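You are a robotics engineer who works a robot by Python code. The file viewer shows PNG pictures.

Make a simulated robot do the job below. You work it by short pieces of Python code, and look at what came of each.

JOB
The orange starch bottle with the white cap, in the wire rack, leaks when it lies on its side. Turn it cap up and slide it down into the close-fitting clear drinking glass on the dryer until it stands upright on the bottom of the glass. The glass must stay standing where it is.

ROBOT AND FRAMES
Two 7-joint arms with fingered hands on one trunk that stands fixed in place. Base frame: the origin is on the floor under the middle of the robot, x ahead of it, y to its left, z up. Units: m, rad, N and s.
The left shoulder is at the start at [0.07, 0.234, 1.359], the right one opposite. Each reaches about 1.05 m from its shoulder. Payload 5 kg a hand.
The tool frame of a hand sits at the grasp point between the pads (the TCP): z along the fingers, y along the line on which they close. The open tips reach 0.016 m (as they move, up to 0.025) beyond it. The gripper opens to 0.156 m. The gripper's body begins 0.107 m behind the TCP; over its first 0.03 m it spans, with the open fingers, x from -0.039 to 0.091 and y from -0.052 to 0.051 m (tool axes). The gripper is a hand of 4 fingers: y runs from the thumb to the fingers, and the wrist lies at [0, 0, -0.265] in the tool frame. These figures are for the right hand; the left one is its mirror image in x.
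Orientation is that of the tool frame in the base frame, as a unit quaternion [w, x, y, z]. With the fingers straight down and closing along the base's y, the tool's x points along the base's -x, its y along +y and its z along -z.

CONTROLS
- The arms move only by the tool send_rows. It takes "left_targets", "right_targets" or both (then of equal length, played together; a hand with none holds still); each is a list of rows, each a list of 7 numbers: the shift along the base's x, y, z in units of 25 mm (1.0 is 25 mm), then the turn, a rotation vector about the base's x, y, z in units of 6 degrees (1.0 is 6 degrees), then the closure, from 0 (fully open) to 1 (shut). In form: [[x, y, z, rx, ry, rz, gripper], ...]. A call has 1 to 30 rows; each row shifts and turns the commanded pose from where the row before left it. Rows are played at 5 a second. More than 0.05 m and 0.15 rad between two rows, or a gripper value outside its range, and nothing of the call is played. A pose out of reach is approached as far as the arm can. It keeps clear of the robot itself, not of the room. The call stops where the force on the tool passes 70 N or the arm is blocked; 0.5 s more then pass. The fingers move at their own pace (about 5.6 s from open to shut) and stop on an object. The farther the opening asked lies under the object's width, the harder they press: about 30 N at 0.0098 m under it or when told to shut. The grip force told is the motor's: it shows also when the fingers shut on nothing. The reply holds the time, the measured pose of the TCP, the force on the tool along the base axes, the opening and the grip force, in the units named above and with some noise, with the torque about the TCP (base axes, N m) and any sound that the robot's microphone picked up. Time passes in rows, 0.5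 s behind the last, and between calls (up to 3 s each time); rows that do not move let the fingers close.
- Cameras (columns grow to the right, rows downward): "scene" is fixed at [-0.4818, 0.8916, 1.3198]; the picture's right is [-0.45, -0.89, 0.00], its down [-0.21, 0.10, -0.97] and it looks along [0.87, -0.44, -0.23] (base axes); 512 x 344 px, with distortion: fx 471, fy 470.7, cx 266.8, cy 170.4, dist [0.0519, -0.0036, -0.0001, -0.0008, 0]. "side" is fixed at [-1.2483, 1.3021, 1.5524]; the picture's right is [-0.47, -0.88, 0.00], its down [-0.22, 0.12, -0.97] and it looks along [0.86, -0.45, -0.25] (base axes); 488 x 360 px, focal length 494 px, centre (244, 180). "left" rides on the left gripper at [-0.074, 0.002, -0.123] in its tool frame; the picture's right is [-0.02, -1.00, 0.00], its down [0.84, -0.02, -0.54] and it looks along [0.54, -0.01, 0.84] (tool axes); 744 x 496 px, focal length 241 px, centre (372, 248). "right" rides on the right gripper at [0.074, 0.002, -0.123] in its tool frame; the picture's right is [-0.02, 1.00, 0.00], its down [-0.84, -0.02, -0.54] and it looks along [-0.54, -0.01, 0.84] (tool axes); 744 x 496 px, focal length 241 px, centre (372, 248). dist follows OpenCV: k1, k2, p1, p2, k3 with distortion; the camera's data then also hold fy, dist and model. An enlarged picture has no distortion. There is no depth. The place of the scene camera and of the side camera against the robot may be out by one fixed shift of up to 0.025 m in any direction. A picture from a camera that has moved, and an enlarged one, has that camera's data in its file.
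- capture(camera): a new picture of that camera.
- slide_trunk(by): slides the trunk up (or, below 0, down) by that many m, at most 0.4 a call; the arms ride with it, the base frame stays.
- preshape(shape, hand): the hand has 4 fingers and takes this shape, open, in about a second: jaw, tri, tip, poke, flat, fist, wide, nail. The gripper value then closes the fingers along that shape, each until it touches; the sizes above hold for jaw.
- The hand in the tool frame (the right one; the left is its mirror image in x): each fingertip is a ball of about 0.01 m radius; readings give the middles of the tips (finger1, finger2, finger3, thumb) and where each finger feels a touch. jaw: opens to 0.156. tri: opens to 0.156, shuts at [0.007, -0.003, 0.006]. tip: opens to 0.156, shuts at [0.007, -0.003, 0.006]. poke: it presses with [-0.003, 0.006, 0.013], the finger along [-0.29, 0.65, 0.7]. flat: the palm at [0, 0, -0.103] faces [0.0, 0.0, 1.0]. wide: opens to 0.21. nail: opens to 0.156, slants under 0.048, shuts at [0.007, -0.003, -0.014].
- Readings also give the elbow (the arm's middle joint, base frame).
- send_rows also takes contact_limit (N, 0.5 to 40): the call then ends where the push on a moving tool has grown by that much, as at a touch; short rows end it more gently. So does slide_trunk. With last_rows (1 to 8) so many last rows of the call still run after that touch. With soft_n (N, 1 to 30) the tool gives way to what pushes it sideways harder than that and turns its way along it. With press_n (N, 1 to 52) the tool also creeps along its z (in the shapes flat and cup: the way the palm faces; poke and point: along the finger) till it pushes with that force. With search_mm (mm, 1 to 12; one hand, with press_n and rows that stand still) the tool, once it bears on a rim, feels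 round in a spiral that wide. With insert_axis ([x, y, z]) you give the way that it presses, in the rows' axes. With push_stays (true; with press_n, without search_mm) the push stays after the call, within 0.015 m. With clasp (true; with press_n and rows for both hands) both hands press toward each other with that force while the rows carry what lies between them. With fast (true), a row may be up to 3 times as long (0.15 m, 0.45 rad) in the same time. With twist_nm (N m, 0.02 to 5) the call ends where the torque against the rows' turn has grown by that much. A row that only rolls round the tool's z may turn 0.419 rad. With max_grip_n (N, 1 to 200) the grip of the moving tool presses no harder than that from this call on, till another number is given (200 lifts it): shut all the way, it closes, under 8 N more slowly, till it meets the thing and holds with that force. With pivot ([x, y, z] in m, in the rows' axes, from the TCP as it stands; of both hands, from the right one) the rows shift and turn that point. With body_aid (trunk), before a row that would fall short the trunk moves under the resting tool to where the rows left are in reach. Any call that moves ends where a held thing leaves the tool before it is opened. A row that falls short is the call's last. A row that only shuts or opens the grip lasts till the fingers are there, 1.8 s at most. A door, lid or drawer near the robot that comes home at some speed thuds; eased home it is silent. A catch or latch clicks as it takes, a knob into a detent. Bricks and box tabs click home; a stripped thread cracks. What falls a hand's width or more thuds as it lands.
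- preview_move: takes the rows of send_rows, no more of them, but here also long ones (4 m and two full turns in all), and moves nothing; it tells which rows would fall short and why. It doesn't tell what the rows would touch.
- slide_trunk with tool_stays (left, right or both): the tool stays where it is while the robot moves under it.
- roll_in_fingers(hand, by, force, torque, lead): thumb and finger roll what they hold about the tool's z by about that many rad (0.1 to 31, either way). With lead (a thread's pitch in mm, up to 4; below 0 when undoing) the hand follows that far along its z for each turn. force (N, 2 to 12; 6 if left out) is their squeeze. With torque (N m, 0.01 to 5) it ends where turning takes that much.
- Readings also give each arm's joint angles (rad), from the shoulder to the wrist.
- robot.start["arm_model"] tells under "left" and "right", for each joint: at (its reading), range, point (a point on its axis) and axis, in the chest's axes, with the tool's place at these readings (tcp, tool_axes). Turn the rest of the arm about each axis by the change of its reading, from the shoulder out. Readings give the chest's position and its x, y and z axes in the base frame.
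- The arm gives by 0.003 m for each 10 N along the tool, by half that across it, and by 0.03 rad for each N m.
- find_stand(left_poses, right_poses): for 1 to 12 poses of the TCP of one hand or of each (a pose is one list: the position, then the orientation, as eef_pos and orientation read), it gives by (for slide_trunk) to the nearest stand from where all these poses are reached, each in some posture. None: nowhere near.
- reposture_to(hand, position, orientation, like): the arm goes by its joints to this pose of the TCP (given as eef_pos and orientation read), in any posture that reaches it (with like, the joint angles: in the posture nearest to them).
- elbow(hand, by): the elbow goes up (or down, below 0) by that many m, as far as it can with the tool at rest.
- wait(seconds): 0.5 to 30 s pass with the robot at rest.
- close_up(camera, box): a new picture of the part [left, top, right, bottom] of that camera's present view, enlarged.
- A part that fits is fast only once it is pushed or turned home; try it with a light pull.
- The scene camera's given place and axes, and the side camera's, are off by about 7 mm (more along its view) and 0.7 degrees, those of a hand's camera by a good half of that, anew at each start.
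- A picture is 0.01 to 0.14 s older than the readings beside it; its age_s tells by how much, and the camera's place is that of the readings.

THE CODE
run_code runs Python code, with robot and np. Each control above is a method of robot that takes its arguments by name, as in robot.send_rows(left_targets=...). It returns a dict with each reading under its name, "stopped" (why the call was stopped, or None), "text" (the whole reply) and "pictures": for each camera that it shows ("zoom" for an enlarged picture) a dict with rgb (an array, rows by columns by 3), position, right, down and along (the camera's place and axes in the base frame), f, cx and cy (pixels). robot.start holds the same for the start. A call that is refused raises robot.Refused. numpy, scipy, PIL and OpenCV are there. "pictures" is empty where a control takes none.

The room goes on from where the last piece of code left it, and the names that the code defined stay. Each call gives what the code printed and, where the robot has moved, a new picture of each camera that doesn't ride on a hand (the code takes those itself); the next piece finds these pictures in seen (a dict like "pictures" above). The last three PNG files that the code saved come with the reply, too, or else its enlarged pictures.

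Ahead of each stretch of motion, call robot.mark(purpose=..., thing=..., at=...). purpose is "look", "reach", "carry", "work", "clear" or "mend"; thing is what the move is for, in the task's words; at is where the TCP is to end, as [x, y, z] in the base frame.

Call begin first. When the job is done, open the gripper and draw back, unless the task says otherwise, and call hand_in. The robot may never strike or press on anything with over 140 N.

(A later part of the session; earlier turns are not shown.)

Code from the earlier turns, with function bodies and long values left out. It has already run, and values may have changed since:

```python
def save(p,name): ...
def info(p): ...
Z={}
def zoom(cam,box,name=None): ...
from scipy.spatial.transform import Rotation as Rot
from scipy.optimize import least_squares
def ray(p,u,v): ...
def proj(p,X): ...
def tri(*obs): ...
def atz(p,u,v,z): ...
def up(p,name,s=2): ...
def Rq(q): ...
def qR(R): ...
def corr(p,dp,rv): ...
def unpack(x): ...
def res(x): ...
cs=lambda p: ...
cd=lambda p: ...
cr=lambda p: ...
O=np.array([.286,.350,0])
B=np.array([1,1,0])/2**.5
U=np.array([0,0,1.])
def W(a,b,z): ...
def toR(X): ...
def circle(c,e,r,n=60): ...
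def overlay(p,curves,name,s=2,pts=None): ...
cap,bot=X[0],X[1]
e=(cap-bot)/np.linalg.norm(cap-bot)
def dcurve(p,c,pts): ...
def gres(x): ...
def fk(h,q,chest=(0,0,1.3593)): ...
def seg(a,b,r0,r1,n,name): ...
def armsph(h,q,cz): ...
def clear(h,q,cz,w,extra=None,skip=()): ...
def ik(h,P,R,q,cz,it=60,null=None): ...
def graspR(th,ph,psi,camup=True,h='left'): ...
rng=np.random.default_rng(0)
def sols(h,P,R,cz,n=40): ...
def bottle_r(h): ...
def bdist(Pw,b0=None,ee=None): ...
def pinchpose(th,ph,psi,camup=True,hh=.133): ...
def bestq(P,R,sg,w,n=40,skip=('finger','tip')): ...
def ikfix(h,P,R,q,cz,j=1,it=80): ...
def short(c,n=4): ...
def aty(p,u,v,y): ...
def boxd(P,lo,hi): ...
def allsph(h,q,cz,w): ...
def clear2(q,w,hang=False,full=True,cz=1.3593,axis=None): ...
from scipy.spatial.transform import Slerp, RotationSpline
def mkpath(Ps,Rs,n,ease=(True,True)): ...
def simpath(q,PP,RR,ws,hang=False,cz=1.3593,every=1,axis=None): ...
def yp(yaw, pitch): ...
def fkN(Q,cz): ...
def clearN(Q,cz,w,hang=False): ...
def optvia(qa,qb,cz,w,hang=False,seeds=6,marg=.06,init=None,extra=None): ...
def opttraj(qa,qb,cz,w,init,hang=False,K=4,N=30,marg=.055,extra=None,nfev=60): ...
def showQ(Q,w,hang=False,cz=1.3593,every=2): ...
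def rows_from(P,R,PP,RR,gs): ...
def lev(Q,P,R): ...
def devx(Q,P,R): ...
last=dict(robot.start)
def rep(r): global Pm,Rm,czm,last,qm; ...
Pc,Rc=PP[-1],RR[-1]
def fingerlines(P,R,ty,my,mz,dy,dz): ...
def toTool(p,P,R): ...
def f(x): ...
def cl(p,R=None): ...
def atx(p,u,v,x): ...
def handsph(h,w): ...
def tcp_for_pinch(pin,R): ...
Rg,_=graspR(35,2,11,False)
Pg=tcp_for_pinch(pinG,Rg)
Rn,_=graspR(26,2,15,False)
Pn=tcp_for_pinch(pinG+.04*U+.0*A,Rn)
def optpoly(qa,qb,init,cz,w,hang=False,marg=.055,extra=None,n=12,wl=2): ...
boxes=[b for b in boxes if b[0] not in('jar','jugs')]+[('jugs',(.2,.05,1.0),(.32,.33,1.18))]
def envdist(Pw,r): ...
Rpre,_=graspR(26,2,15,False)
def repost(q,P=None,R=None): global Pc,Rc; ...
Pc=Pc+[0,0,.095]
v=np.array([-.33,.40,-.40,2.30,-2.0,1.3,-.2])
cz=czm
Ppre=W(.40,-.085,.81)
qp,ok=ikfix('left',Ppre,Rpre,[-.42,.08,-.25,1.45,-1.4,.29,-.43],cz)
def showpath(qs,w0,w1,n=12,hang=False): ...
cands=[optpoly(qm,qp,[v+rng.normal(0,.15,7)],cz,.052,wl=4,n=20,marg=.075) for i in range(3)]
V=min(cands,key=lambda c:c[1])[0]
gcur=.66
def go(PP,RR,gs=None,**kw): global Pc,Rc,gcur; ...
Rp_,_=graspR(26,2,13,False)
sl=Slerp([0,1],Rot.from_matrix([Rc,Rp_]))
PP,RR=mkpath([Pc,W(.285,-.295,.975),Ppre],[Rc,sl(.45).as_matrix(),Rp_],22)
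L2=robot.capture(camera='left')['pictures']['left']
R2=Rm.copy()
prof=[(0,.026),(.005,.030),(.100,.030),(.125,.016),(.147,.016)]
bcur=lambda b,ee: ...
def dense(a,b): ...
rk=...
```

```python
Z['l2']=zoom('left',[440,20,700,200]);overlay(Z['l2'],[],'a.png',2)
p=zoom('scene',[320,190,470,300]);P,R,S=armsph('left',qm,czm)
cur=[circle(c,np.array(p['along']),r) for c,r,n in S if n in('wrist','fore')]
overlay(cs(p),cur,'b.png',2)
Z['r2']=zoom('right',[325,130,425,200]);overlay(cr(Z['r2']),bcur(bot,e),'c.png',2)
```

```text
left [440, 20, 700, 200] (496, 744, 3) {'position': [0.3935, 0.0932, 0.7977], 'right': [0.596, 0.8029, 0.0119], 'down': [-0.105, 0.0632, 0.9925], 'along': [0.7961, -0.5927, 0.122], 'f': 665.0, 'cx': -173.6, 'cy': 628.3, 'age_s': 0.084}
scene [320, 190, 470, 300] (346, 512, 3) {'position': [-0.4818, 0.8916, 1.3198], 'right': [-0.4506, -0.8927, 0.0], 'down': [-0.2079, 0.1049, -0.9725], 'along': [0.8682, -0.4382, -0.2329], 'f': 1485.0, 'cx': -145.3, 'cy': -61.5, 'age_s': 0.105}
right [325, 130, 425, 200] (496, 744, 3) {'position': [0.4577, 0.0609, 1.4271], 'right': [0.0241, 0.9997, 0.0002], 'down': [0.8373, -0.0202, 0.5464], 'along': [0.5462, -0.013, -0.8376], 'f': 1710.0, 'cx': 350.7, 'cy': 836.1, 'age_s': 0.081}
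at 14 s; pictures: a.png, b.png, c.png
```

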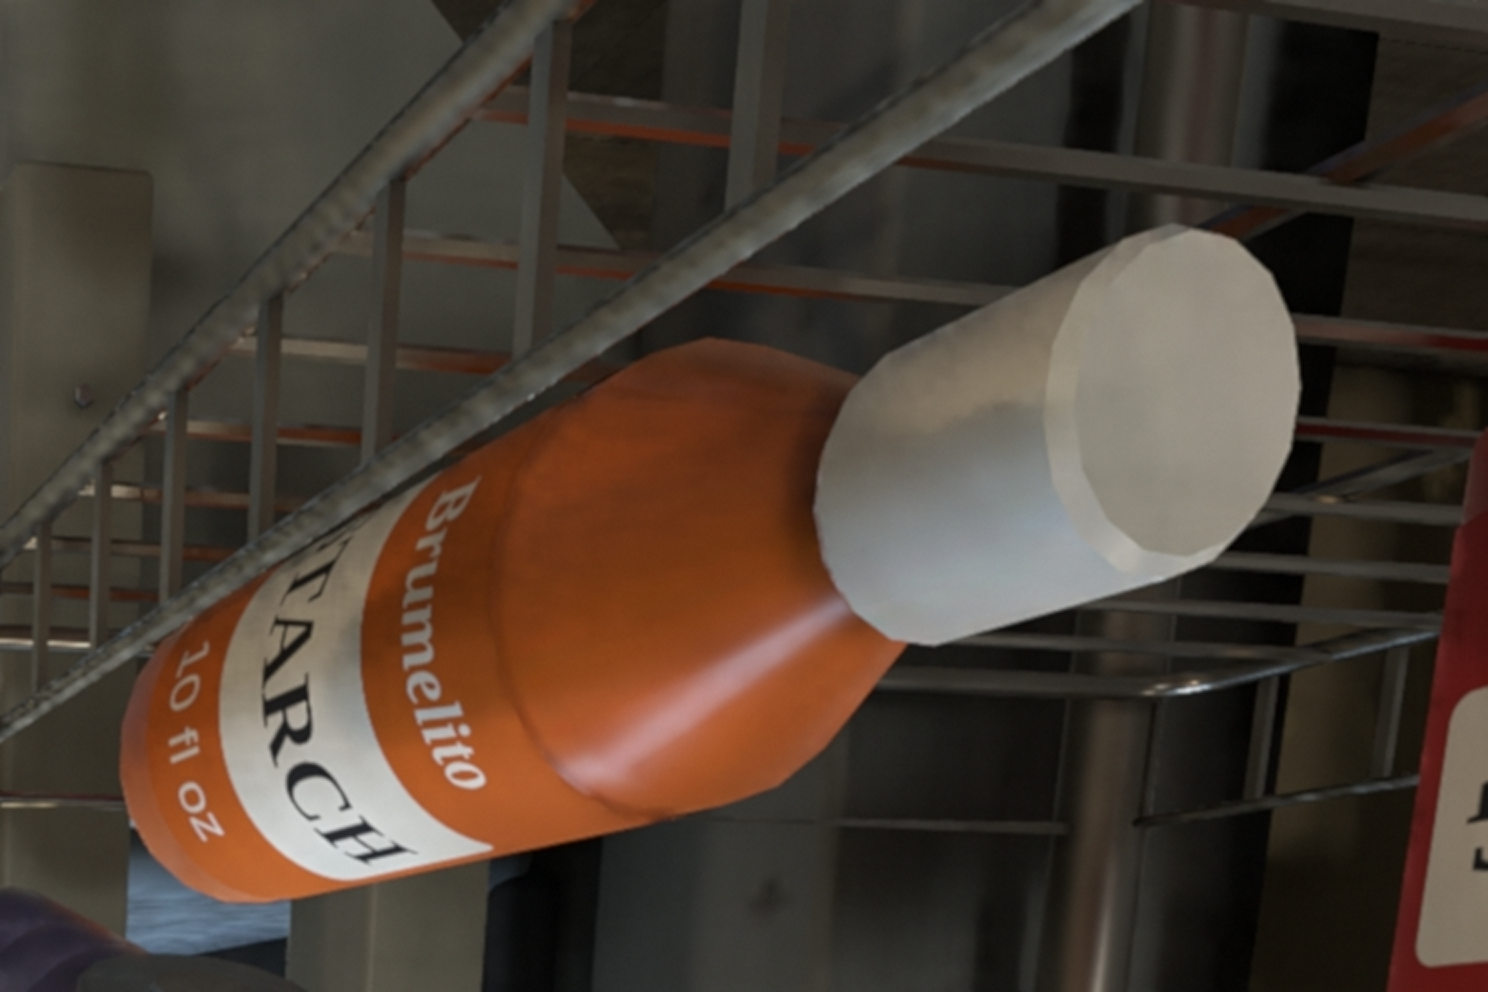

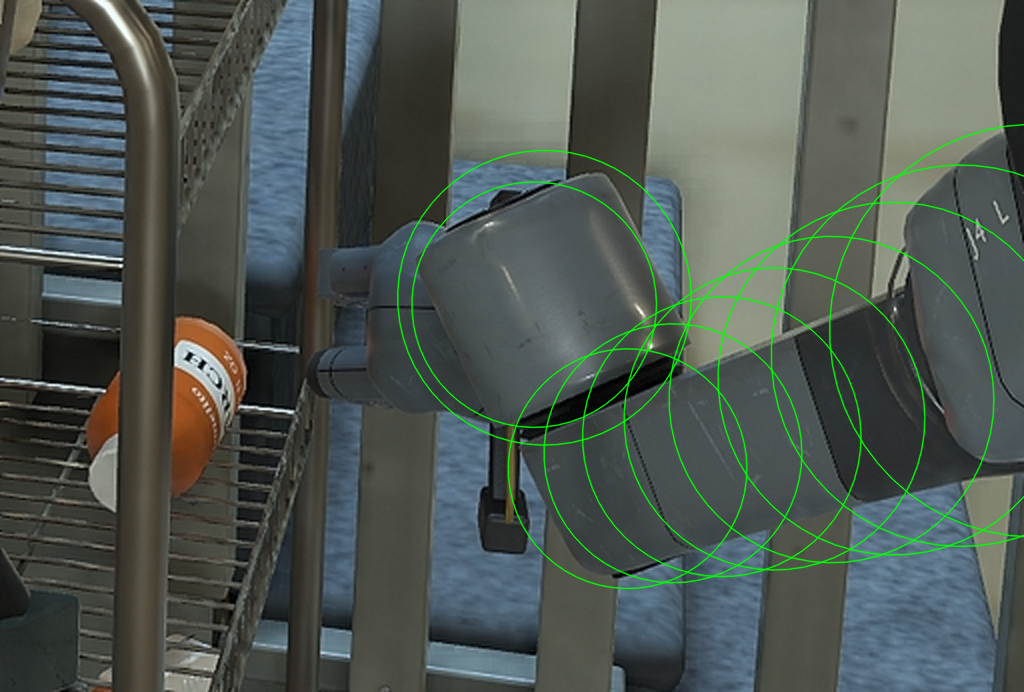

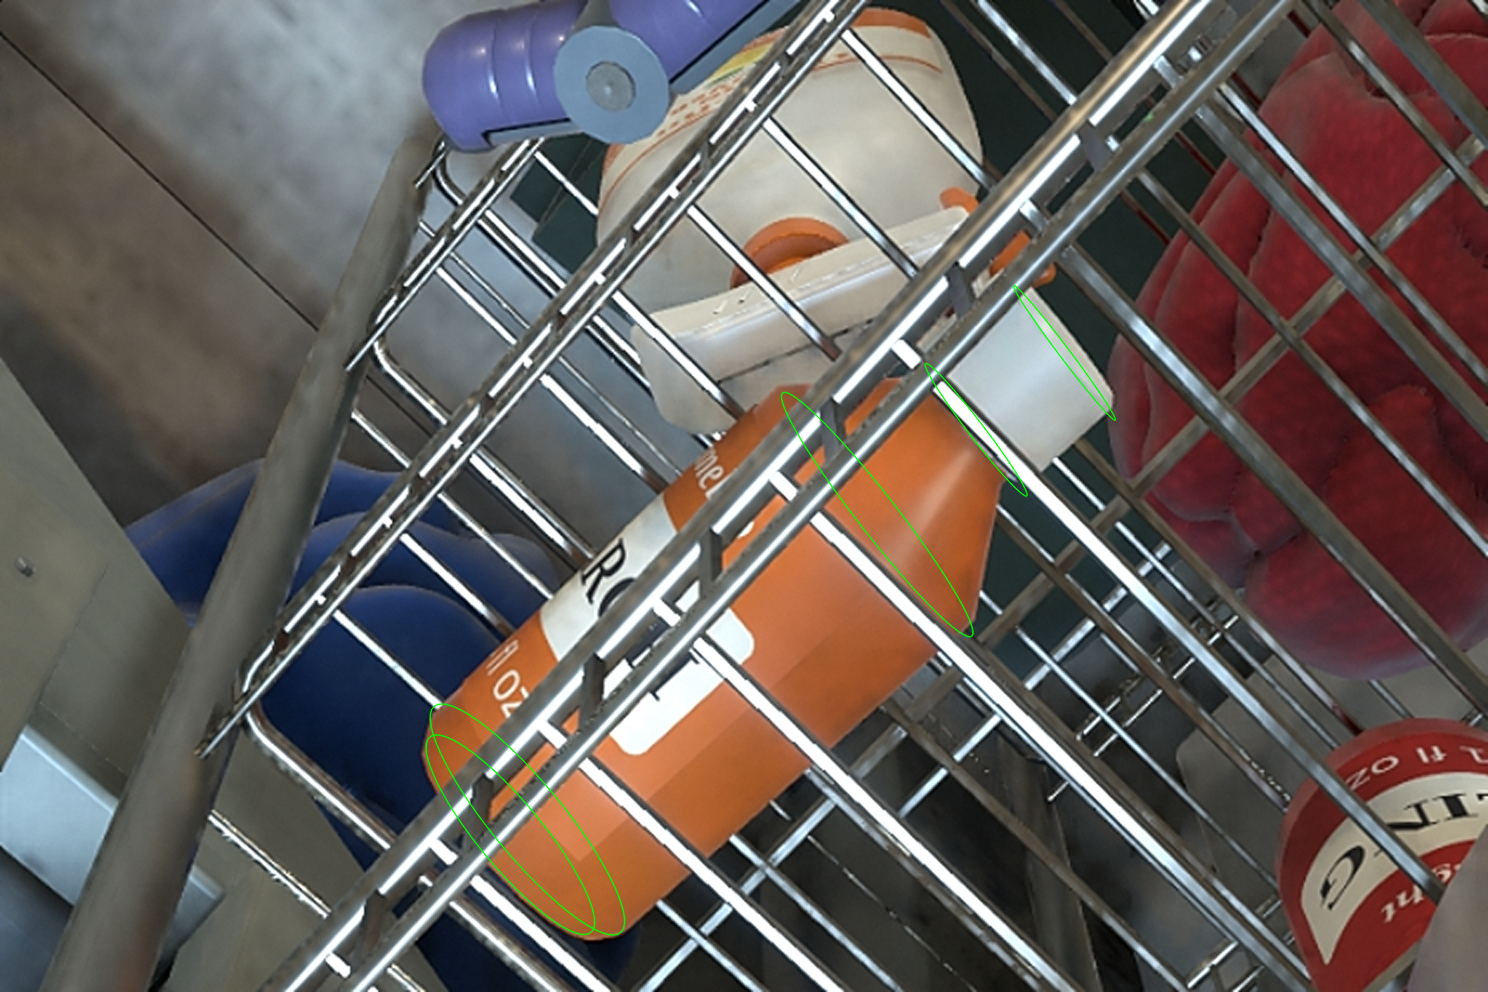

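```python
obsL={'top':[(1180,226),(1240,240),(1272,275),(1295,325),(1302,385),(1290,450),(1260,505),(1218,545),(1180,556),(1140,545),(1105,515),(1082,470),(1075,400),(1085,340),(1110,280),(1145,240)],
'cham':[(1047,400),(1055,480),(1080,535),(1125,570),(1060,330)],
'low':[(885,357),(848,395),(822,455),(815,510),(825,565),(850,610),(880,635),(925,645)],
'sh':[(525,460),(497,560),(495,640),(520,720),(590,795),(660,818),(710,338)],
'bt':[(122,770),(135,835),(190,890),(250,902),(135,690)]}
def bcirc(x):
    c=x[:3];ee=np.array([np.cos(x[3]),np.sin(x[3]),0])
    return {'top':circle(c,ee,x[4]-.0013),'cham':circle(c-.0015*ee,ee,x[4]),'low':circle(c-x[5]*ee,ee,x[4]),'sh':circle(c-x[6]*ee,ee,x[7]),'bt':circle(c-x[8]*ee,ee,x[7])},c,ee
def bres(x):
    cc,c,ee=bcirc(x);pl=corr(Z['l2'],R2@x[9:12],R2@x[12:15]);pr=corr(cr(Z['r2']),x[15:18],np.zeros(3))
    r=[dcurve(pl,cc[k],np.array(v)/2)/1.5 for k,v in obsL.items()]
    for k,v in {'cham':[(1113,408),(1020,285)],'low':[(1026,485)],'sh':[(976,630),(782,388)],'bt':[(612,938),(424,730)]}.items(): r.append(dcurve(pr,cc[k],np.array(v)/2)/2)
    r.append((proj(pr,c)[0]-np.array([1070,343])/2)/2);r.append((proj(pr,c-x[6]*ee)[0]-np.array([879,509])/2)/2)
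    r+= [x[9:12]/.002,x[12:15]/.005,x[15:18]/.003,(c-cap)/.004]
    return np.concatenate(r)
o=least_squares(bres,np.r_[cap,np.arctan2(e[1],e[0]),.016,.024,.048,.03,.143,np.zeros(9)],x_scale=.001);xb=o.x;print(xb,o.cost);print(toR(xb[:3]),toR(cap),np.degrees(xb[3]))
cc,c,ee=bcirc(xb);overlay(corr(Z['l2'],R2@xb[9:12],R2@xb[12:15]),list(cc.values())+rk,'a.png',2)
```

```text
[ 0.606   0.1316  0.7288  2.2825  0.0169  0.0234  0.0525  0.0323  0.1448  0.0003 -0.0006  0.0014 -0.0044  0.0029  0.0017 -0.0008 -0.0003  0.0008] 30.639215818712497
[0.3807 0.0718 0.7288] [0.3851 0.0734 0.729 ] 130.78040285480748
at 14 s; pictures: a.png
```

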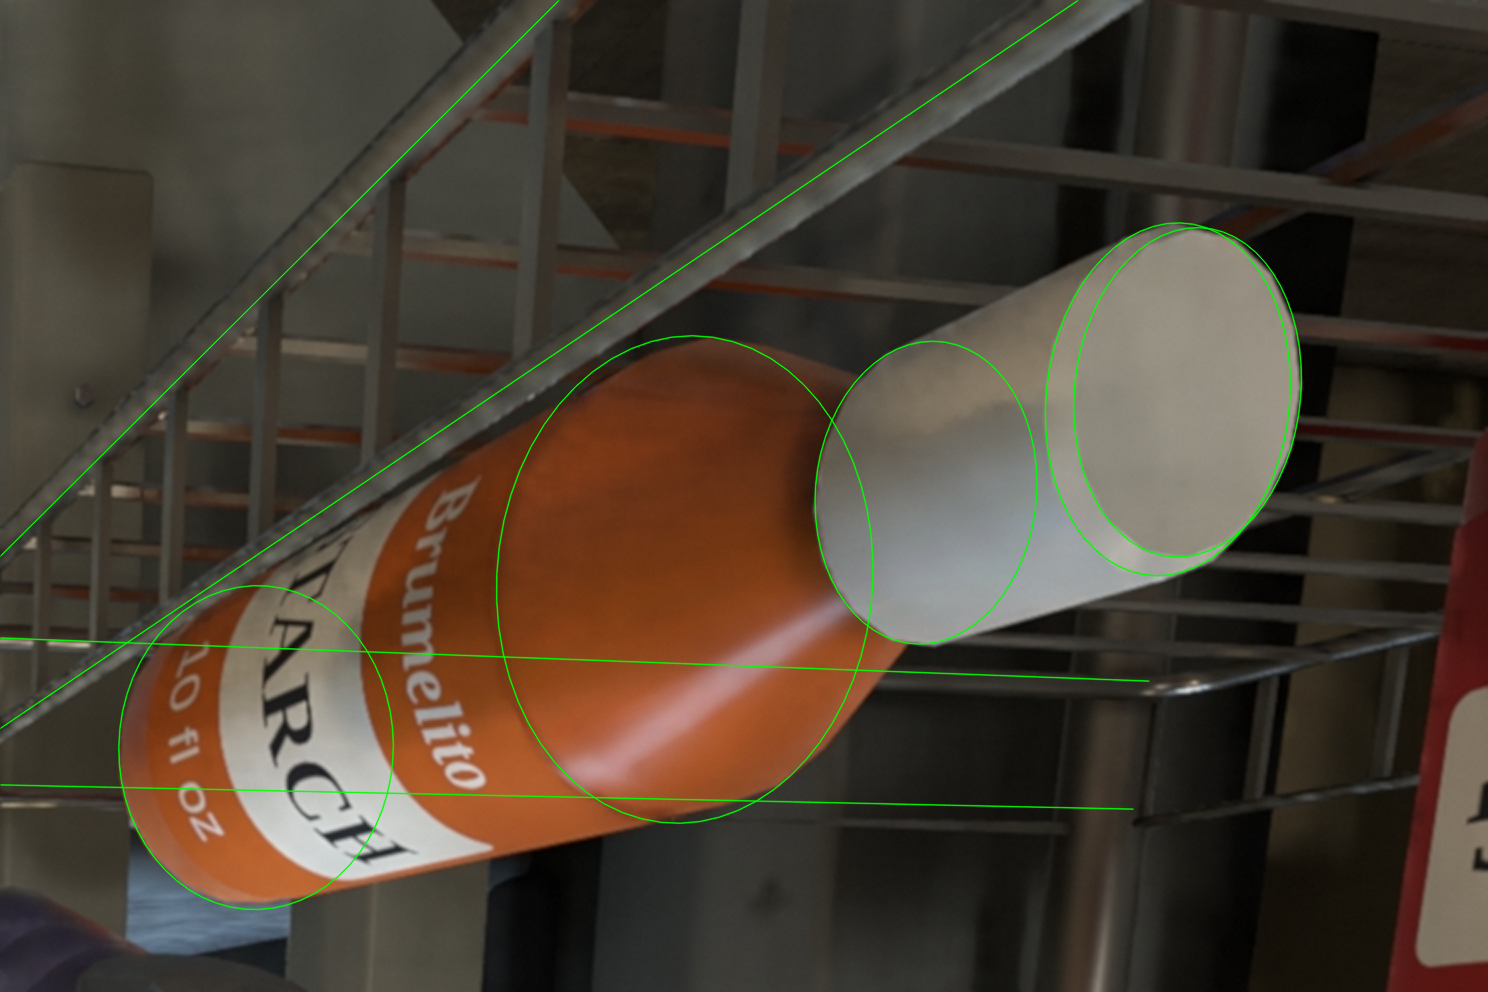

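```python
cap=W(.382,.072,.7288);e=np.array([np.cos(np.radians(130.3)),np.sin(np.radians(130.3)),0]);Lb=.149;bot=cap-Lb*e
boxes=[b for b in boxes if b[0]!='rail']+[('rail',(0,-.003,.69),(.56,.002,.7335))]
pinG=cap-.0135*e
for thg,phg,psg,thn,psn in[(34,2,11,28,11),(34,2,12,28,9),(34,4,12,28,9),(33,2,13,28,9)]:
    Rg,_=graspR(thg,phg,psg,False);Pg=tcp_for_pinch(pinG,Rg)
    Rn,_=graspR(thn,2,psn,False);Pn=tcp_for_pinch(pinG+.034*U,Rn)
    PP,RR=mkpath([Pc,Pn-.04*B+.003*U,Pn],[Rc,Rn,Rn],12);q2=simpath(qm,PP,RR,.052,cz=cz,every=4)
    qq,ok=ikfix('left',Pn,Rn,q2[-1]*[1,0,0,1,1,1,1]+[0,.02,0,0,0,0,0],cz)
    PP,RR=mkpath([Pn,Pg],[Rn,Rg],6)
    for qs_ in(q2[-1],qq):
        q3=simpath(qs_,PP,RR,.052,cz=cz,every=0);print('   grasp',np.round(q3[-1],2),short(clear2(q3[-1],.052,cz=cz),8))
```

```text
0 1 [ 0.4   -0.081  0.809] [-0.41  0.12 -0.33  1.45 -1.29  0.26 -0.47] el [-0.04  0.27  1.12] elbow/chest:53 finger/rail:58 tip/rail:59
4 1 [ 0.4   -0.029  0.797] [-0.3   0.2  -0.33  1.36 -1.29  0.3  -0.39] el [-0.    0.29  1.11] wrist/top:28 tip/rail:33 finger/rail:43
8 1 [0.401 0.046 0.787] [-0.16  0.25 -0.3   1.22 -1.25  0.38 -0.36] el [0.05 0.31 1.11] wrist/top:11 tip/rail:20 fore/postN:25
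11 1 [0.401 0.071 0.785] [-0.11  0.26 -0.29  1.16 -1.24  0.42 -0.36] el [0.06 0.31 1.11] fore/postN:8 wrist/top:13 fore/top:18
   grasp [-0.04  0.3  -0.38  1.08 -1.32  0.35 -0.22] fore/postN:-1 finger/rail:3 fore/top:8 cam/iron:10 tip/rail:14 tip/mid:18 wrist/top:24 tip/low:27
   grasp [-0.08  0.05  0.    1.08 -1.74  0.57 -0.2 ] finger/rail:3 cam/iron:10 tip/rail:14 tip/mid:18 wrist/top:24 tip/low:27 finger/mid:27 fore/top:32
0 1 [ 0.4   -0.081  0.809] [-0.41  0.12 -0.33  1.45 -1.29  0.26 -0.47] el [-0.04  0.27  1.12] elbow/chest:54 finger/rail:58 tip/rail:59
4 1 [ 0.4   -0.031  0.798] [-0.29  0.21 -0.33  1.36 -1.29  0.31 -0.38] el [-0.    0.3   1.11] wrist/top:26 tip/rail:33 finger/rail:43
8 1 [0.401 0.045 0.787] [-0.14  0.26 -0.31  1.21 -1.25  0.42 -0.36] el [0.05 0.32 1.11] wrist/top:11 fore/postN:17 tip/rail:20
11 1 [0.401 0.07  0.785] [-0.1   0.27 -0.3   1.15 -1.24  0.45 -0.36] el [0.07 0.32 1.11] fore/postN:0 fore/top:11 wrist/top:13
   grasp [-0.04  0.29 -0.38  1.09 -1.32  0.34 -0.21] fore/postN:2 finger/rail:3 fore/top:10 cam/iron:11 tip/rail:13 tip/mid:18 wrist/top:24 tip/low:27
   grasp [-0.09  0.02  0.03  1.09 -1.77  0.57 -0.2 ] finger/rail:3 cam/iron:11 tip/rail:13 tip/mid:18 wrist/top:24 tip/low:27 finger/mid:27 fore/top:35
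0 1 [ 0.4   -0.081  0.809] [-0.41  0.12 -0.33  1.45 -1.29  0.26 -0.47] el [-0.04  0.27  1.12] elbow/chest:54 finger/rail:58 tip/rail:59
4 1 [ 0.4   -0.031  0.798] [-0.29  0.21 -0.33  1.36 -1.29  0.31 -0.38] el [-0.    0.3   1.11] wrist/top:26 tip/rail:33 finger/rail:43
8 1 [0.401 0.045 0.787] [-0.14  0.26 -0.31  1.21 -1.25  0.42 -0.36] el [0.05 0.32 1.11] wrist/top:11 fore/postN:17 tip/rail:20
11 1 [0.401 0.07  0.785] [-0.1   0.27 -0.3   1.15 -1.24  0.45 -0.36] el [0.07 0.32 1.11] fore/postN:0 fore/top:11 wrist/top:13
   grasp [-0.05  0.28 -0.37  1.1  -1.33  0.31 -0.25] finger/rail:2 fore/postN:7 cam/iron:11 tip/rail:13 fore/top:15 tip/mid:17 wrist/top:24 finger/mid:26
   grasp [-0.1   0.01  0.03  1.1  -1.77  0.54 -0.24] finger/rail:2 cam/iron:11 tip/rail:13 tip/mid:17 wrist/top:24 finger/mid:26 tip/low:26 finger/low:34
0 1 [ 0.4   -0.081  0.809] [-0.41  0.12 -0.33  1.45 -1.29  0.26 -0.47] el [-0.04  0.27  1.12] elbow/chest:54 finger/rail:58 tip/rail:59
4 1 [ 0.4   -0.031  0.798] [-0.29  0.21 -0.33  1.36 -1.29  0.31 -0.38] el [-0.    0.3   1.11] wrist/top:26 tip/rail:33 finger/rail:43
8 1 [0.401 0.045 0.787] [-0.14  0.26 -0.31  1.21 -1.25  0.42 -0.36] el [0.05 0.32 1.11] wrist/top:11 fore/postN:17 tip/rail:20
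11 1 [0.401 0.07  0.785] [-0.1   0.27 -0.3   1.15 -1.24  0.45 -0.36] el [0.07 0.32 1.11] fore/postN:0 fore/top:11 wrist/top:13
   grasp [-0.06  0.26 -0.35  1.09 -1.3   0.34 -0.27] finger/rail:3 cam/iron:10 fore/postN:10 tip/rail:13 tip/mid:18 fore/top:20 finger/mid:27 tip/low:27
   grasp [-0.1   0.    0.05  1.08 -1.73  0.56 -0.24] finger/rail:3 cam/iron:10 tip/rail:13 tip/mid:18 finger/mid:27 tip/low:27 wrist/top:28 cam/rail:32
at 14 s; pictures: none, as the robot has not moved
```

```python
Rg,_=graspR(35,2,12,False);Pg=tcp_for_pinch(pinG,Rg)
Rn,_=graspR(27,2,13,False);Pn=tcp_for_pinch(pinG+.035*U,Rn)
PP,RR=mkpath([Pc,Pn-.05*B+.004*U,Pn],[Rc,Rn,Rn],14);simpath(qm,PP,RR,.052,cz=cz,every=4)
robot.mark(purpose='reach',thing='orange starch bottle',at=Pg.tolist())
go(PP,RR)
L3=robot.capture(camera='left')['pictures']['left'];R3=Rm.copy();P3=Pm.copy()
CL=np.r_[xb[9:12],xb[12:15]]
prof=[(0,.027),(.005,.031),(.098,.031),(.126,.0165),(.149,.0165)]
overlay(cl(L3),bcur(bot,e)+rk,'a.png',2)
p=zoom('scene',[270,190,420,300]);up(p,'b.png',2)
```

```text
0 1 [ 0.4   -0.082  0.809] [-0.41  0.12 -0.33  1.45 -1.29  0.26 -0.48] el [-0.04  0.26  1.12] elbow/chest:52 finger/rail:59 tip/rail:59
4 1 [ 0.4  -0.04  0.8 ] [-0.33  0.16 -0.31  1.38 -1.28  0.29 -0.44] el [-0.01  0.28  1.11] tip/rail:35 wrist/top:39 finger/rail:43
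8 1 [0.4   0.022 0.79 ] [-0.22  0.2  -0.28  1.27 -1.25  0.34 -0.41] el [0.02 0.29 1.11] wrist/top:13 tip/rail:24 cam/rail:27
12 1 [0.4   0.068 0.786] [-0.14  0.22 -0.26  1.18 -1.22  0.4  -0.41] el [0.05 0.3  1.11] wrist/top:16 fore/postN:23 cam/iron:24
13 1 [0.4   0.071 0.786] [-0.13  0.22 -0.26  1.17 -1.22  0.4  -0.41] el [0.06 0.3  1.11] wrist/top:16 fore/postN:20 cam/iron:23
time: 17.3
left_eef_pos: [0.6208, 0.1175, 0.785]
left_orientation: [0.153, 0.806, -0.277, 0.501]
left_force: [0.0, 0.3, 0.2]
left_moment: [0.0, -0.02, -0.04]
left_gripper_width: 0.0531
left_grasp_force: 0.0
left_shape: jaw
left_fingertips: [[-0.0215, 0.0358, 0.0053], [0.0214, 0.0352, 0.0054], [0.0214, -0.036, 0.0061], [-0.0215, -0.0364, 0.0066]]
left_joint angles: [-0.126, 0.208, -0.241, 1.157, -1.229, 0.422, -0.412]
left_elbow: [0.0602, 0.2992, 1.1051]
left joints allow a turn about the tool's z of: [2.618, -5.934]
chest position: [0.0004, 0.0001, 1.4524]
stopped: None rack: [0.4011 0.0723 0.785 ]
err [ 0.0018  0.0004 -0.0011] [-0.2674  0.0258 -0.1495]
scene [270, 190, 420, 300] (346, 512, 3) {'position': [-0.4818, 0.8916, 1.3198], 'right': [-0.4506, -0.8927, 0.0], 'down': [-0.2079, 0.1049, -0.9725], 'along': [0.8682, -0.4382, -0.2329], 'f': 1483.9, 'cx': 10.7, 'cy': -61.5, 'age_s': 0.104}
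at 17 s; pictures: scene, side, a.png, b.png
```

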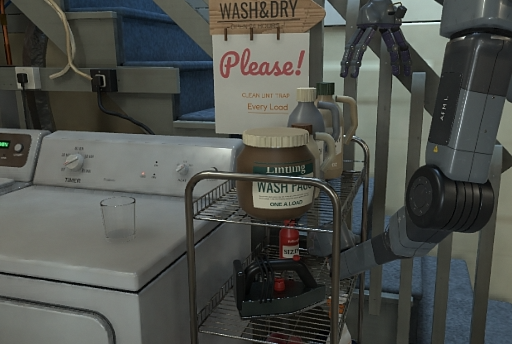

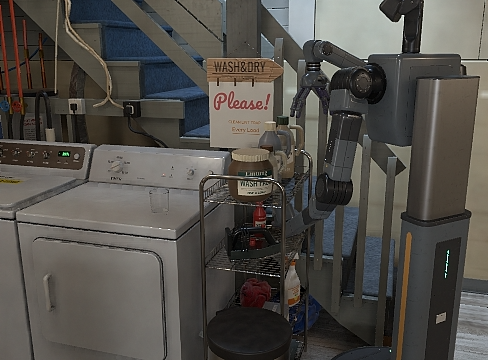

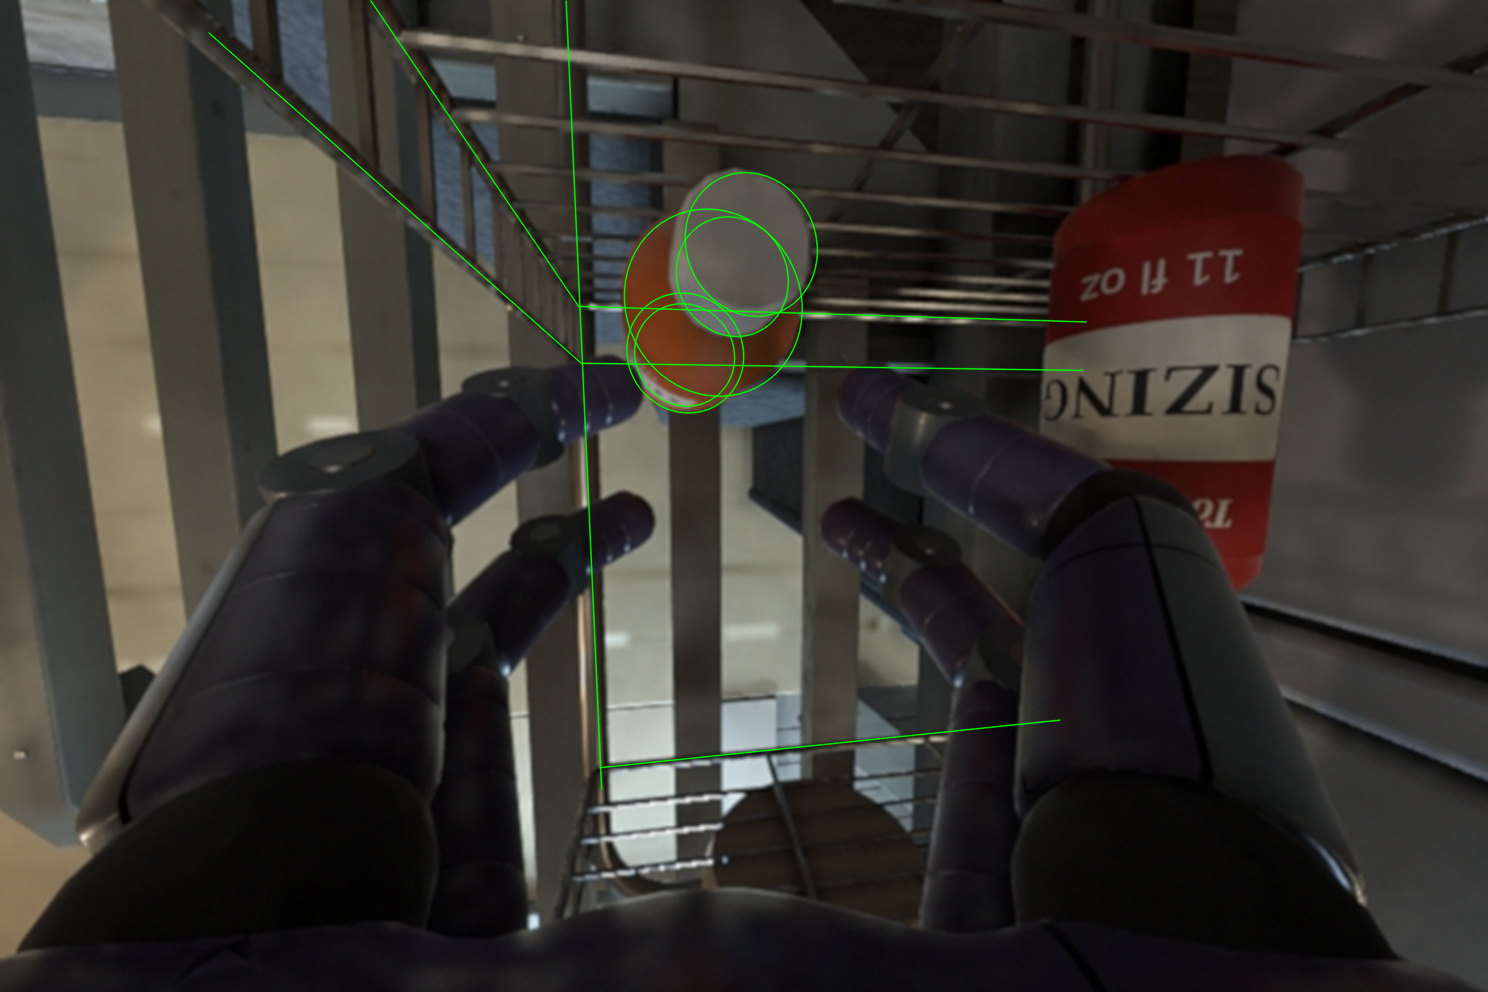

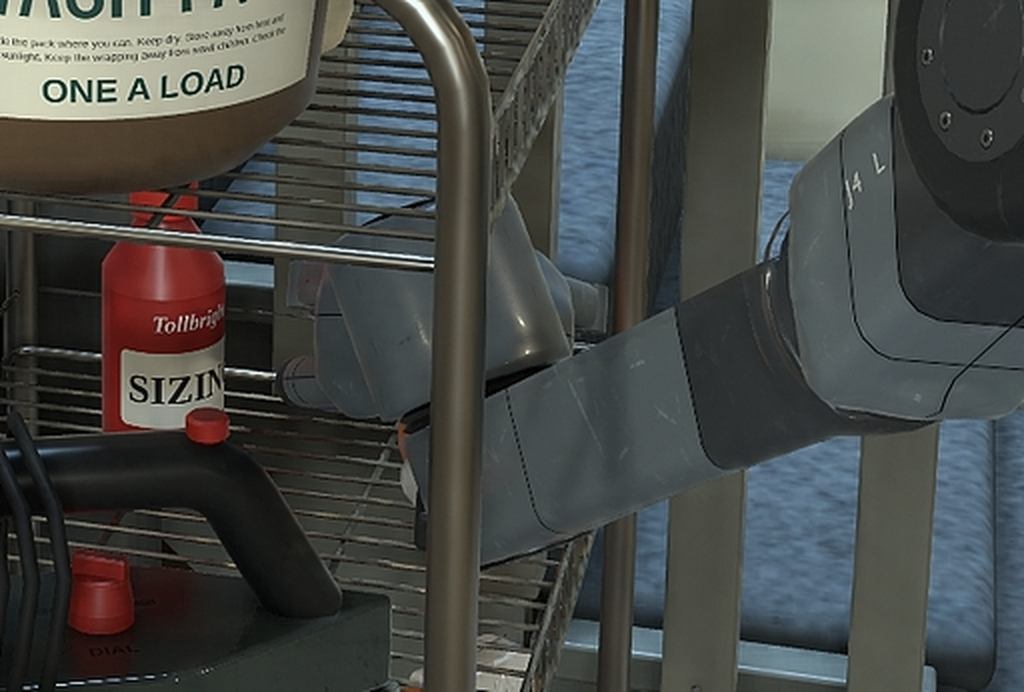

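```python
for q2 in(.2,.15,.1,.05,0,-.05,-.1):
    qq=qm.copy();qq[1]=q2;qq,ok=ikfix('left',Pm,Rm,qq,czm);print(q2,fk('left',qq,(0,0,czm))[2][3],short(clear2(qq,.052,cz=czm),4))
Z['r3']=zoom('right',[335,120,425,190])
tw=Pm+np.array(last['left_fingertips'])@Rm.T
overlay(cr(Z['r3']),bcur(bot,e)+[circle(t,np.array(Z['r3']['along']),.01) for t in tw],'a.png',2)
Z['l3']=zoom('left',[260,70,480,290])
overlay(cl(Z['l3']),bcur(bot,e)[3:]+[circle(t,t-np.array(Z['l3']['position']),.01) for t in tw],'b.png',2)
```

```text
0.2 [0.058  0.2961 1.1054] wrist/top:18 cam/iron:21 fore/postN:22 finger/rail:28
0.15 [0.0557 0.2811 1.1031] wrist/top:18 cam/iron:21 fore/postN:28 finger/rail:28
0.1 [0.0542 0.2659 1.1014] wrist/top:18 cam/iron:21 finger/rail:28 tip/rail:31
0.05 [0.0536 0.2507 1.1004] wrist/top:18 cam/iron:21 finger/rail:28 tip/rail:31
0 [0.0539 0.2353 1.1   ] wrist/top:18 cam/iron:21 finger/rail:28 tip/rail:31
-0.05 [0.0551 0.22   1.1001] wrist/top:18 cam/iron:21 finger/rail:28 tip/rail:31
-0.1 [0.0573 0.2047 1.101 ] wrist/top:18 cam/iron:21 finger/rail:28 tip/rail:31
right [335, 120, 425, 190] (496, 744, 3) {'position': [0.4593, 0.0616, 1.4273], 'right': [0.026, 0.9997, 0.0005], 'down': [0.8381, -0.0221, 0.545], 'along': [0.5449, -0.0138, -0.8384], 'f': 1710.0, 'cx': 315.3, 'cy': 907.0, 'age_s': 0.079}
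left [260, 70, 480, 290] (496, 744, 3) {'position': [0.5054, 0.2022, 0.7767], 'right': [0.5916, 0.8062, 0.0098], 'down': [-0.0917, 0.0552, 0.9942], 'along': [0.801, -0.5891, 0.1066], 'f': 544.1, 'cx': 376.5, 'cy': 401.3, 'age_s': 0.082}
at 17 s; pictures: a.png, b.png
```

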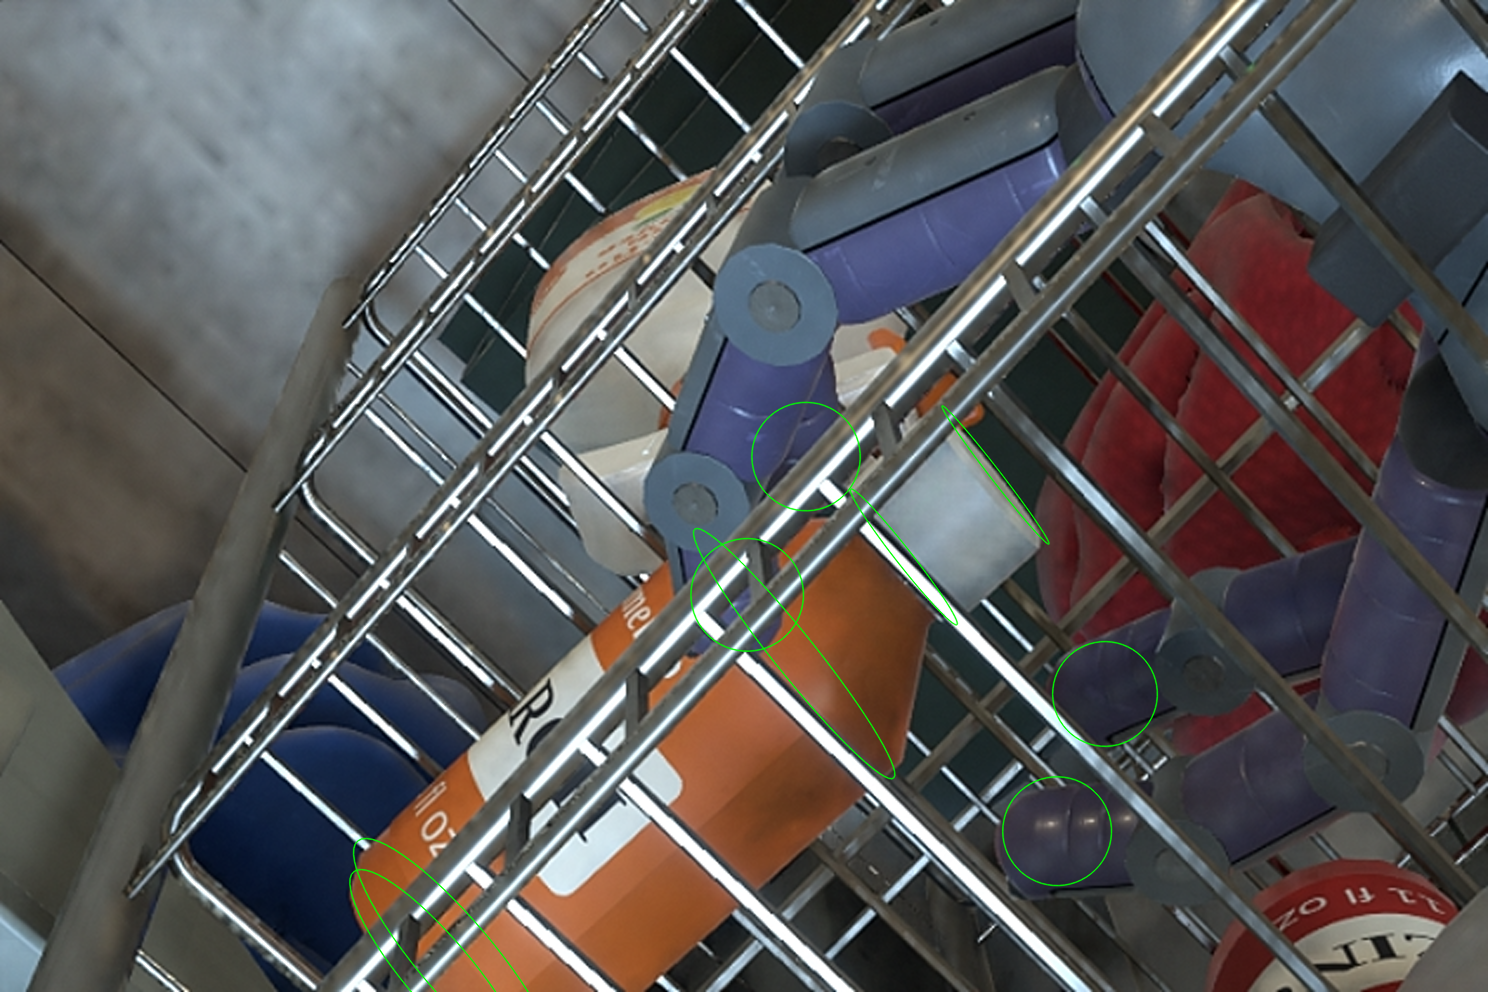

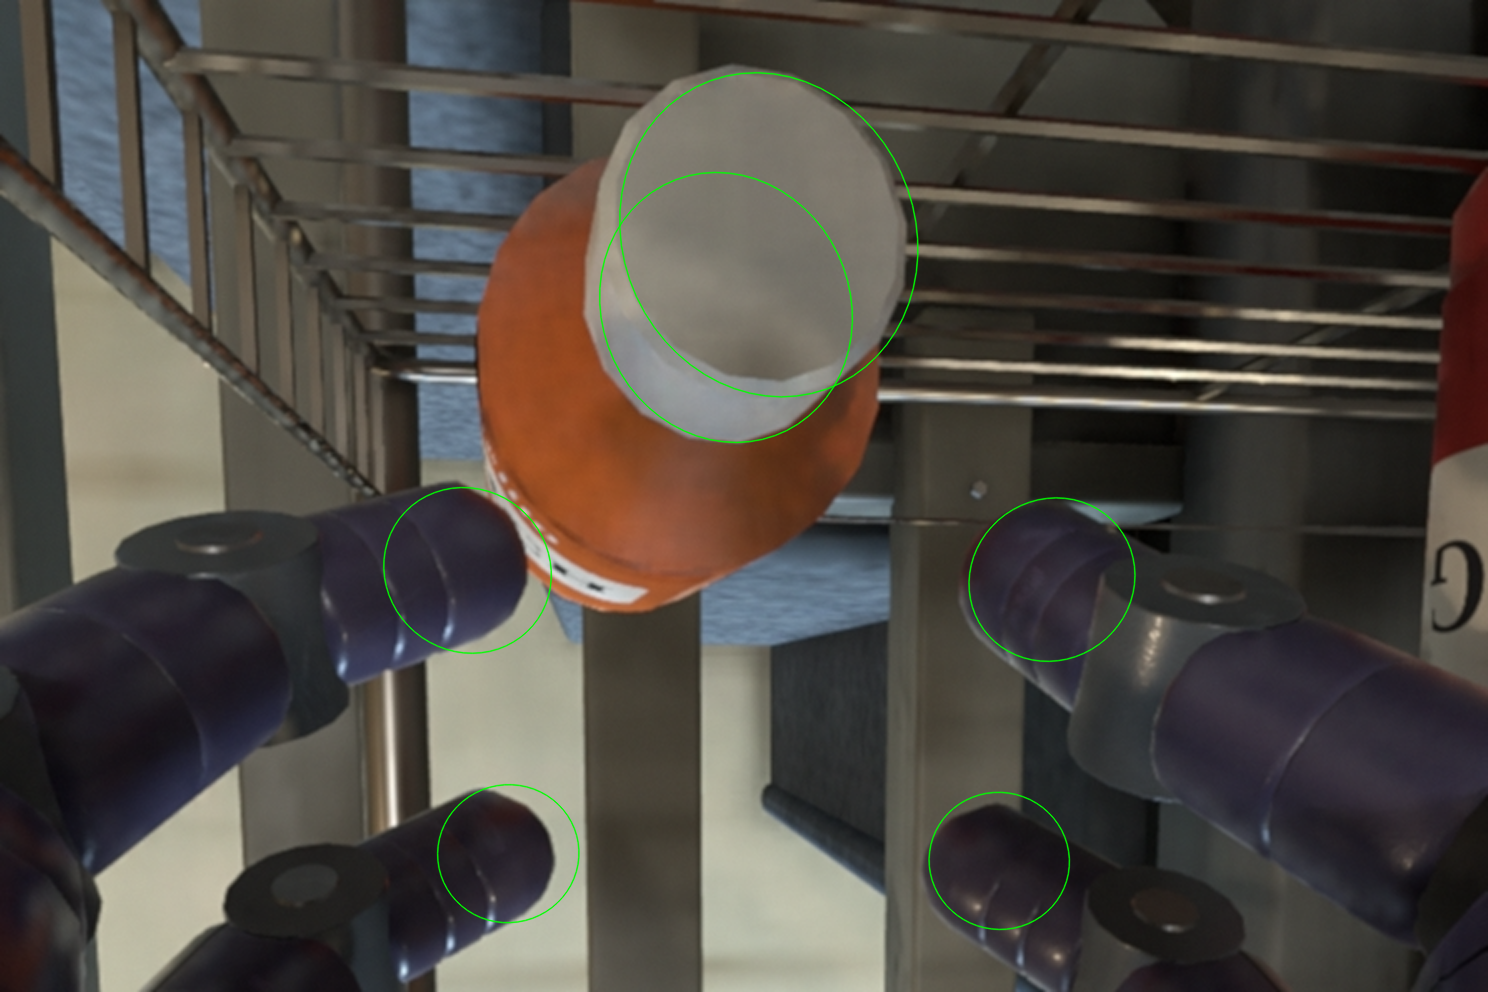

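```python
CL[1]-=.002
try: rep(robot.elbow(hand='left',by=-.02))
except robot.Refused as ex: print('refused',ex)
pinG=cap-.0145*e-.0007*U;Pg=tcp_for_pinch(pinG,Rg)
PP,RR=mkpath([Pc,Pg],[Rc,Rg],7);q3=simpath(qm,PP,RR,.05,cz=czm,every=2);print(short(clear2(q3[-1],.048,cz=czm),9))
```

```text
time: 18.3
left_eef_pos: [0.6204, 0.1175, 0.7848]
left_orientation: [0.154, 0.806, -0.277, 0.501]
left_force: [0.2, -0.1, 0.4]
left_moment: [0.0, -0.02, 0.01]
left_gripper_width: 0.0531
left_grasp_force: 0.1
left_shape: jaw
left_fingertips: [[-0.0215, 0.0358, 0.0053], [0.0214, 0.0352, 0.0054], [0.0214, -0.036, 0.0061], [-0.0215, -0.0364, 0.0066]]
left_joint angles: [-0.143, 0.045, -0.007, 1.152, -1.522, 0.562, -0.356]
left_elbow: [0.0544, 0.2482, 1.099]
chest position: [-0.0002, -0.0007, 1.4528]
stopped: None rack: [0.4009 0.0721 0.7848]
0 1 [0.4   0.071 0.784] [-0.14  0.05 -0.01  1.15 -1.54  0.55 -0.34] el [0.05 0.25 1.1 ] wrist/top:16 cam/iron:22 finger/rail:26
2 1 [0.402 0.071 0.771] [-0.12  0.07 -0.04  1.13 -1.59  0.53 -0.27] el [0.06 0.26 1.1 ] finger/rail:17 wrist/top:18 cam/iron:18
4 1 [0.403 0.071 0.757] [-0.1   0.1  -0.08  1.1  -1.66  0.5  -0.18] el [0.07 0.27 1.1 ] finger/rail:7 cam/iron:15 tip/rail:15
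6 1 [0.404 0.071 0.75 ] [-0.08  0.11 -0.09  1.09 -1.7   0.49 -0.14] el [0.07 0.27 1.1 ] finger/rail:4 cam/iron:13 tip/rail:14
finger/rail:4 cam/iron:13 tip/rail:15 tip/mid:17 wrist/top:21 fore/postN:25 fore/top:26 tip/low:26 finger/mid:27
at 18 s; pictures: scene, side
```

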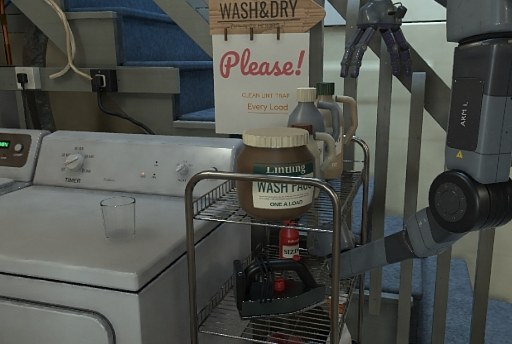

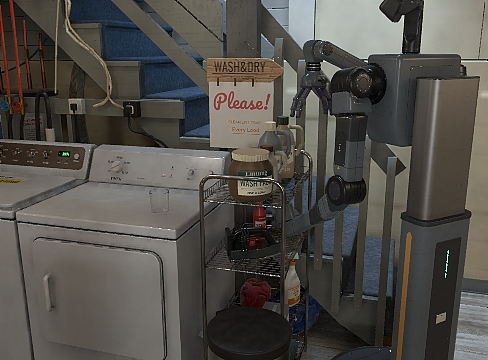

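```python
Rg,_=graspR(35,0,11,False);Pg=tcp_for_pinch(pinG,Rg)
PP,RR=mkpath([Pc,Pg+[-.0007,0,.0005]],[Rc,Rg],7);q3=simpath(qm,PP,RR,.05,cz=czm,every=0);print(short(clear2(q3[-1],.048,cz=czm),9))
go(PP,RR,.695,contact_limit=5)
tw=Pm+np.array(last['left_fingertips'])@Rm.T
Z['l4']=zoom('left',[260,110,480,300]);overlay(cl(Z['l4']),bcur(bot,e)[3:]+[circle(t,t-np.array(Z['l4']['position']),.01) for t in tw]+[tw[[0,3]]],'b.png',2)
Z['r4']=zoom('right',[335,120,425,190]);overlay(cr(Z['r4']),bcur(bot,e)+[circle(t,np.array(Z['r4']['along']),.01) for t in tw],'a.png',2)
print((cap-tw)@e,tw[:,2],toR(tw))
```

```text
finger/rail:6 cam/iron:12 tip/rail:15 fore/postN:18 fore/top:18 tip/mid:19 wrist/top:20 tip/low:28 finger/mid:29
time: 20.4
left_eef_pos: [0.6238, 0.115, 0.7497]
left_orientation: [0.153, 0.836, -0.293, 0.438]
left_force: [1.0, -0.1, 1.0]
left_moment: [0.0, 0.0, 0.0]
left_gripper_width: 0.0469
left_grasp_force: 0.0
left_shape: jaw
left_fingertips: [[-0.022, 0.0336, 0.0058], [0.022, 0.0332, 0.006], [0.0225, -0.0335, 0.0061], [-0.0221, -0.035, 0.0068]]
left_joint angles: [-0.068, 0.115, -0.086, 1.072, -1.688, 0.536, -0.126]
left_elbow: [0.0795, 0.2705, 1.1018]
left joints allow a turn about the tool's z of: [2.793, -3.142]
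chest position: [0.0005, -0.0008, 1.4535]
stopped: None rack: [0.405  0.0727 0.7497]
err [ 0.0021  0.0001 -0.0004] [-0.1399 -0.2531  0.0965]
left [260, 110, 480, 300] (496, 744, 3) {'position': [0.5086, 0.2031, 0.761], 'right': [0.6108, 0.7916, -0.017], 'down': [0.0365, -0.0066, 0.9993], 'along': [0.7909, -0.6111, -0.0329], 'f': 630.0, 'cx': 377.2, 'cy': 360.3, 'age_s': 0.097}
right [335, 120, 425, 190] (496, 744, 3) {'position': [0.4596, 0.0615, 1.4273], 'right': [0.026, 0.9997, 0.0005], 'down': [0.8382, -0.0221, 0.5449], 'along': [0.5448, -0.0137, -0.8385], 'f': 1710.0, 'cx': 315.3, 'cy': 907.0, 'age_s': 0.094}
[0.0217 0.0464 0.0339 0.0093] [0.7283 0.7643 0.7647 0.7277] [[0.4011 0.0385 0.7283]
 [0.4261 0.0416 0.7643]
 [0.419  0.108  0.7647]
 [0.3942 0.1067 0.7277]]
at 20 s; pictures: scene, side, b.png, a.png
```

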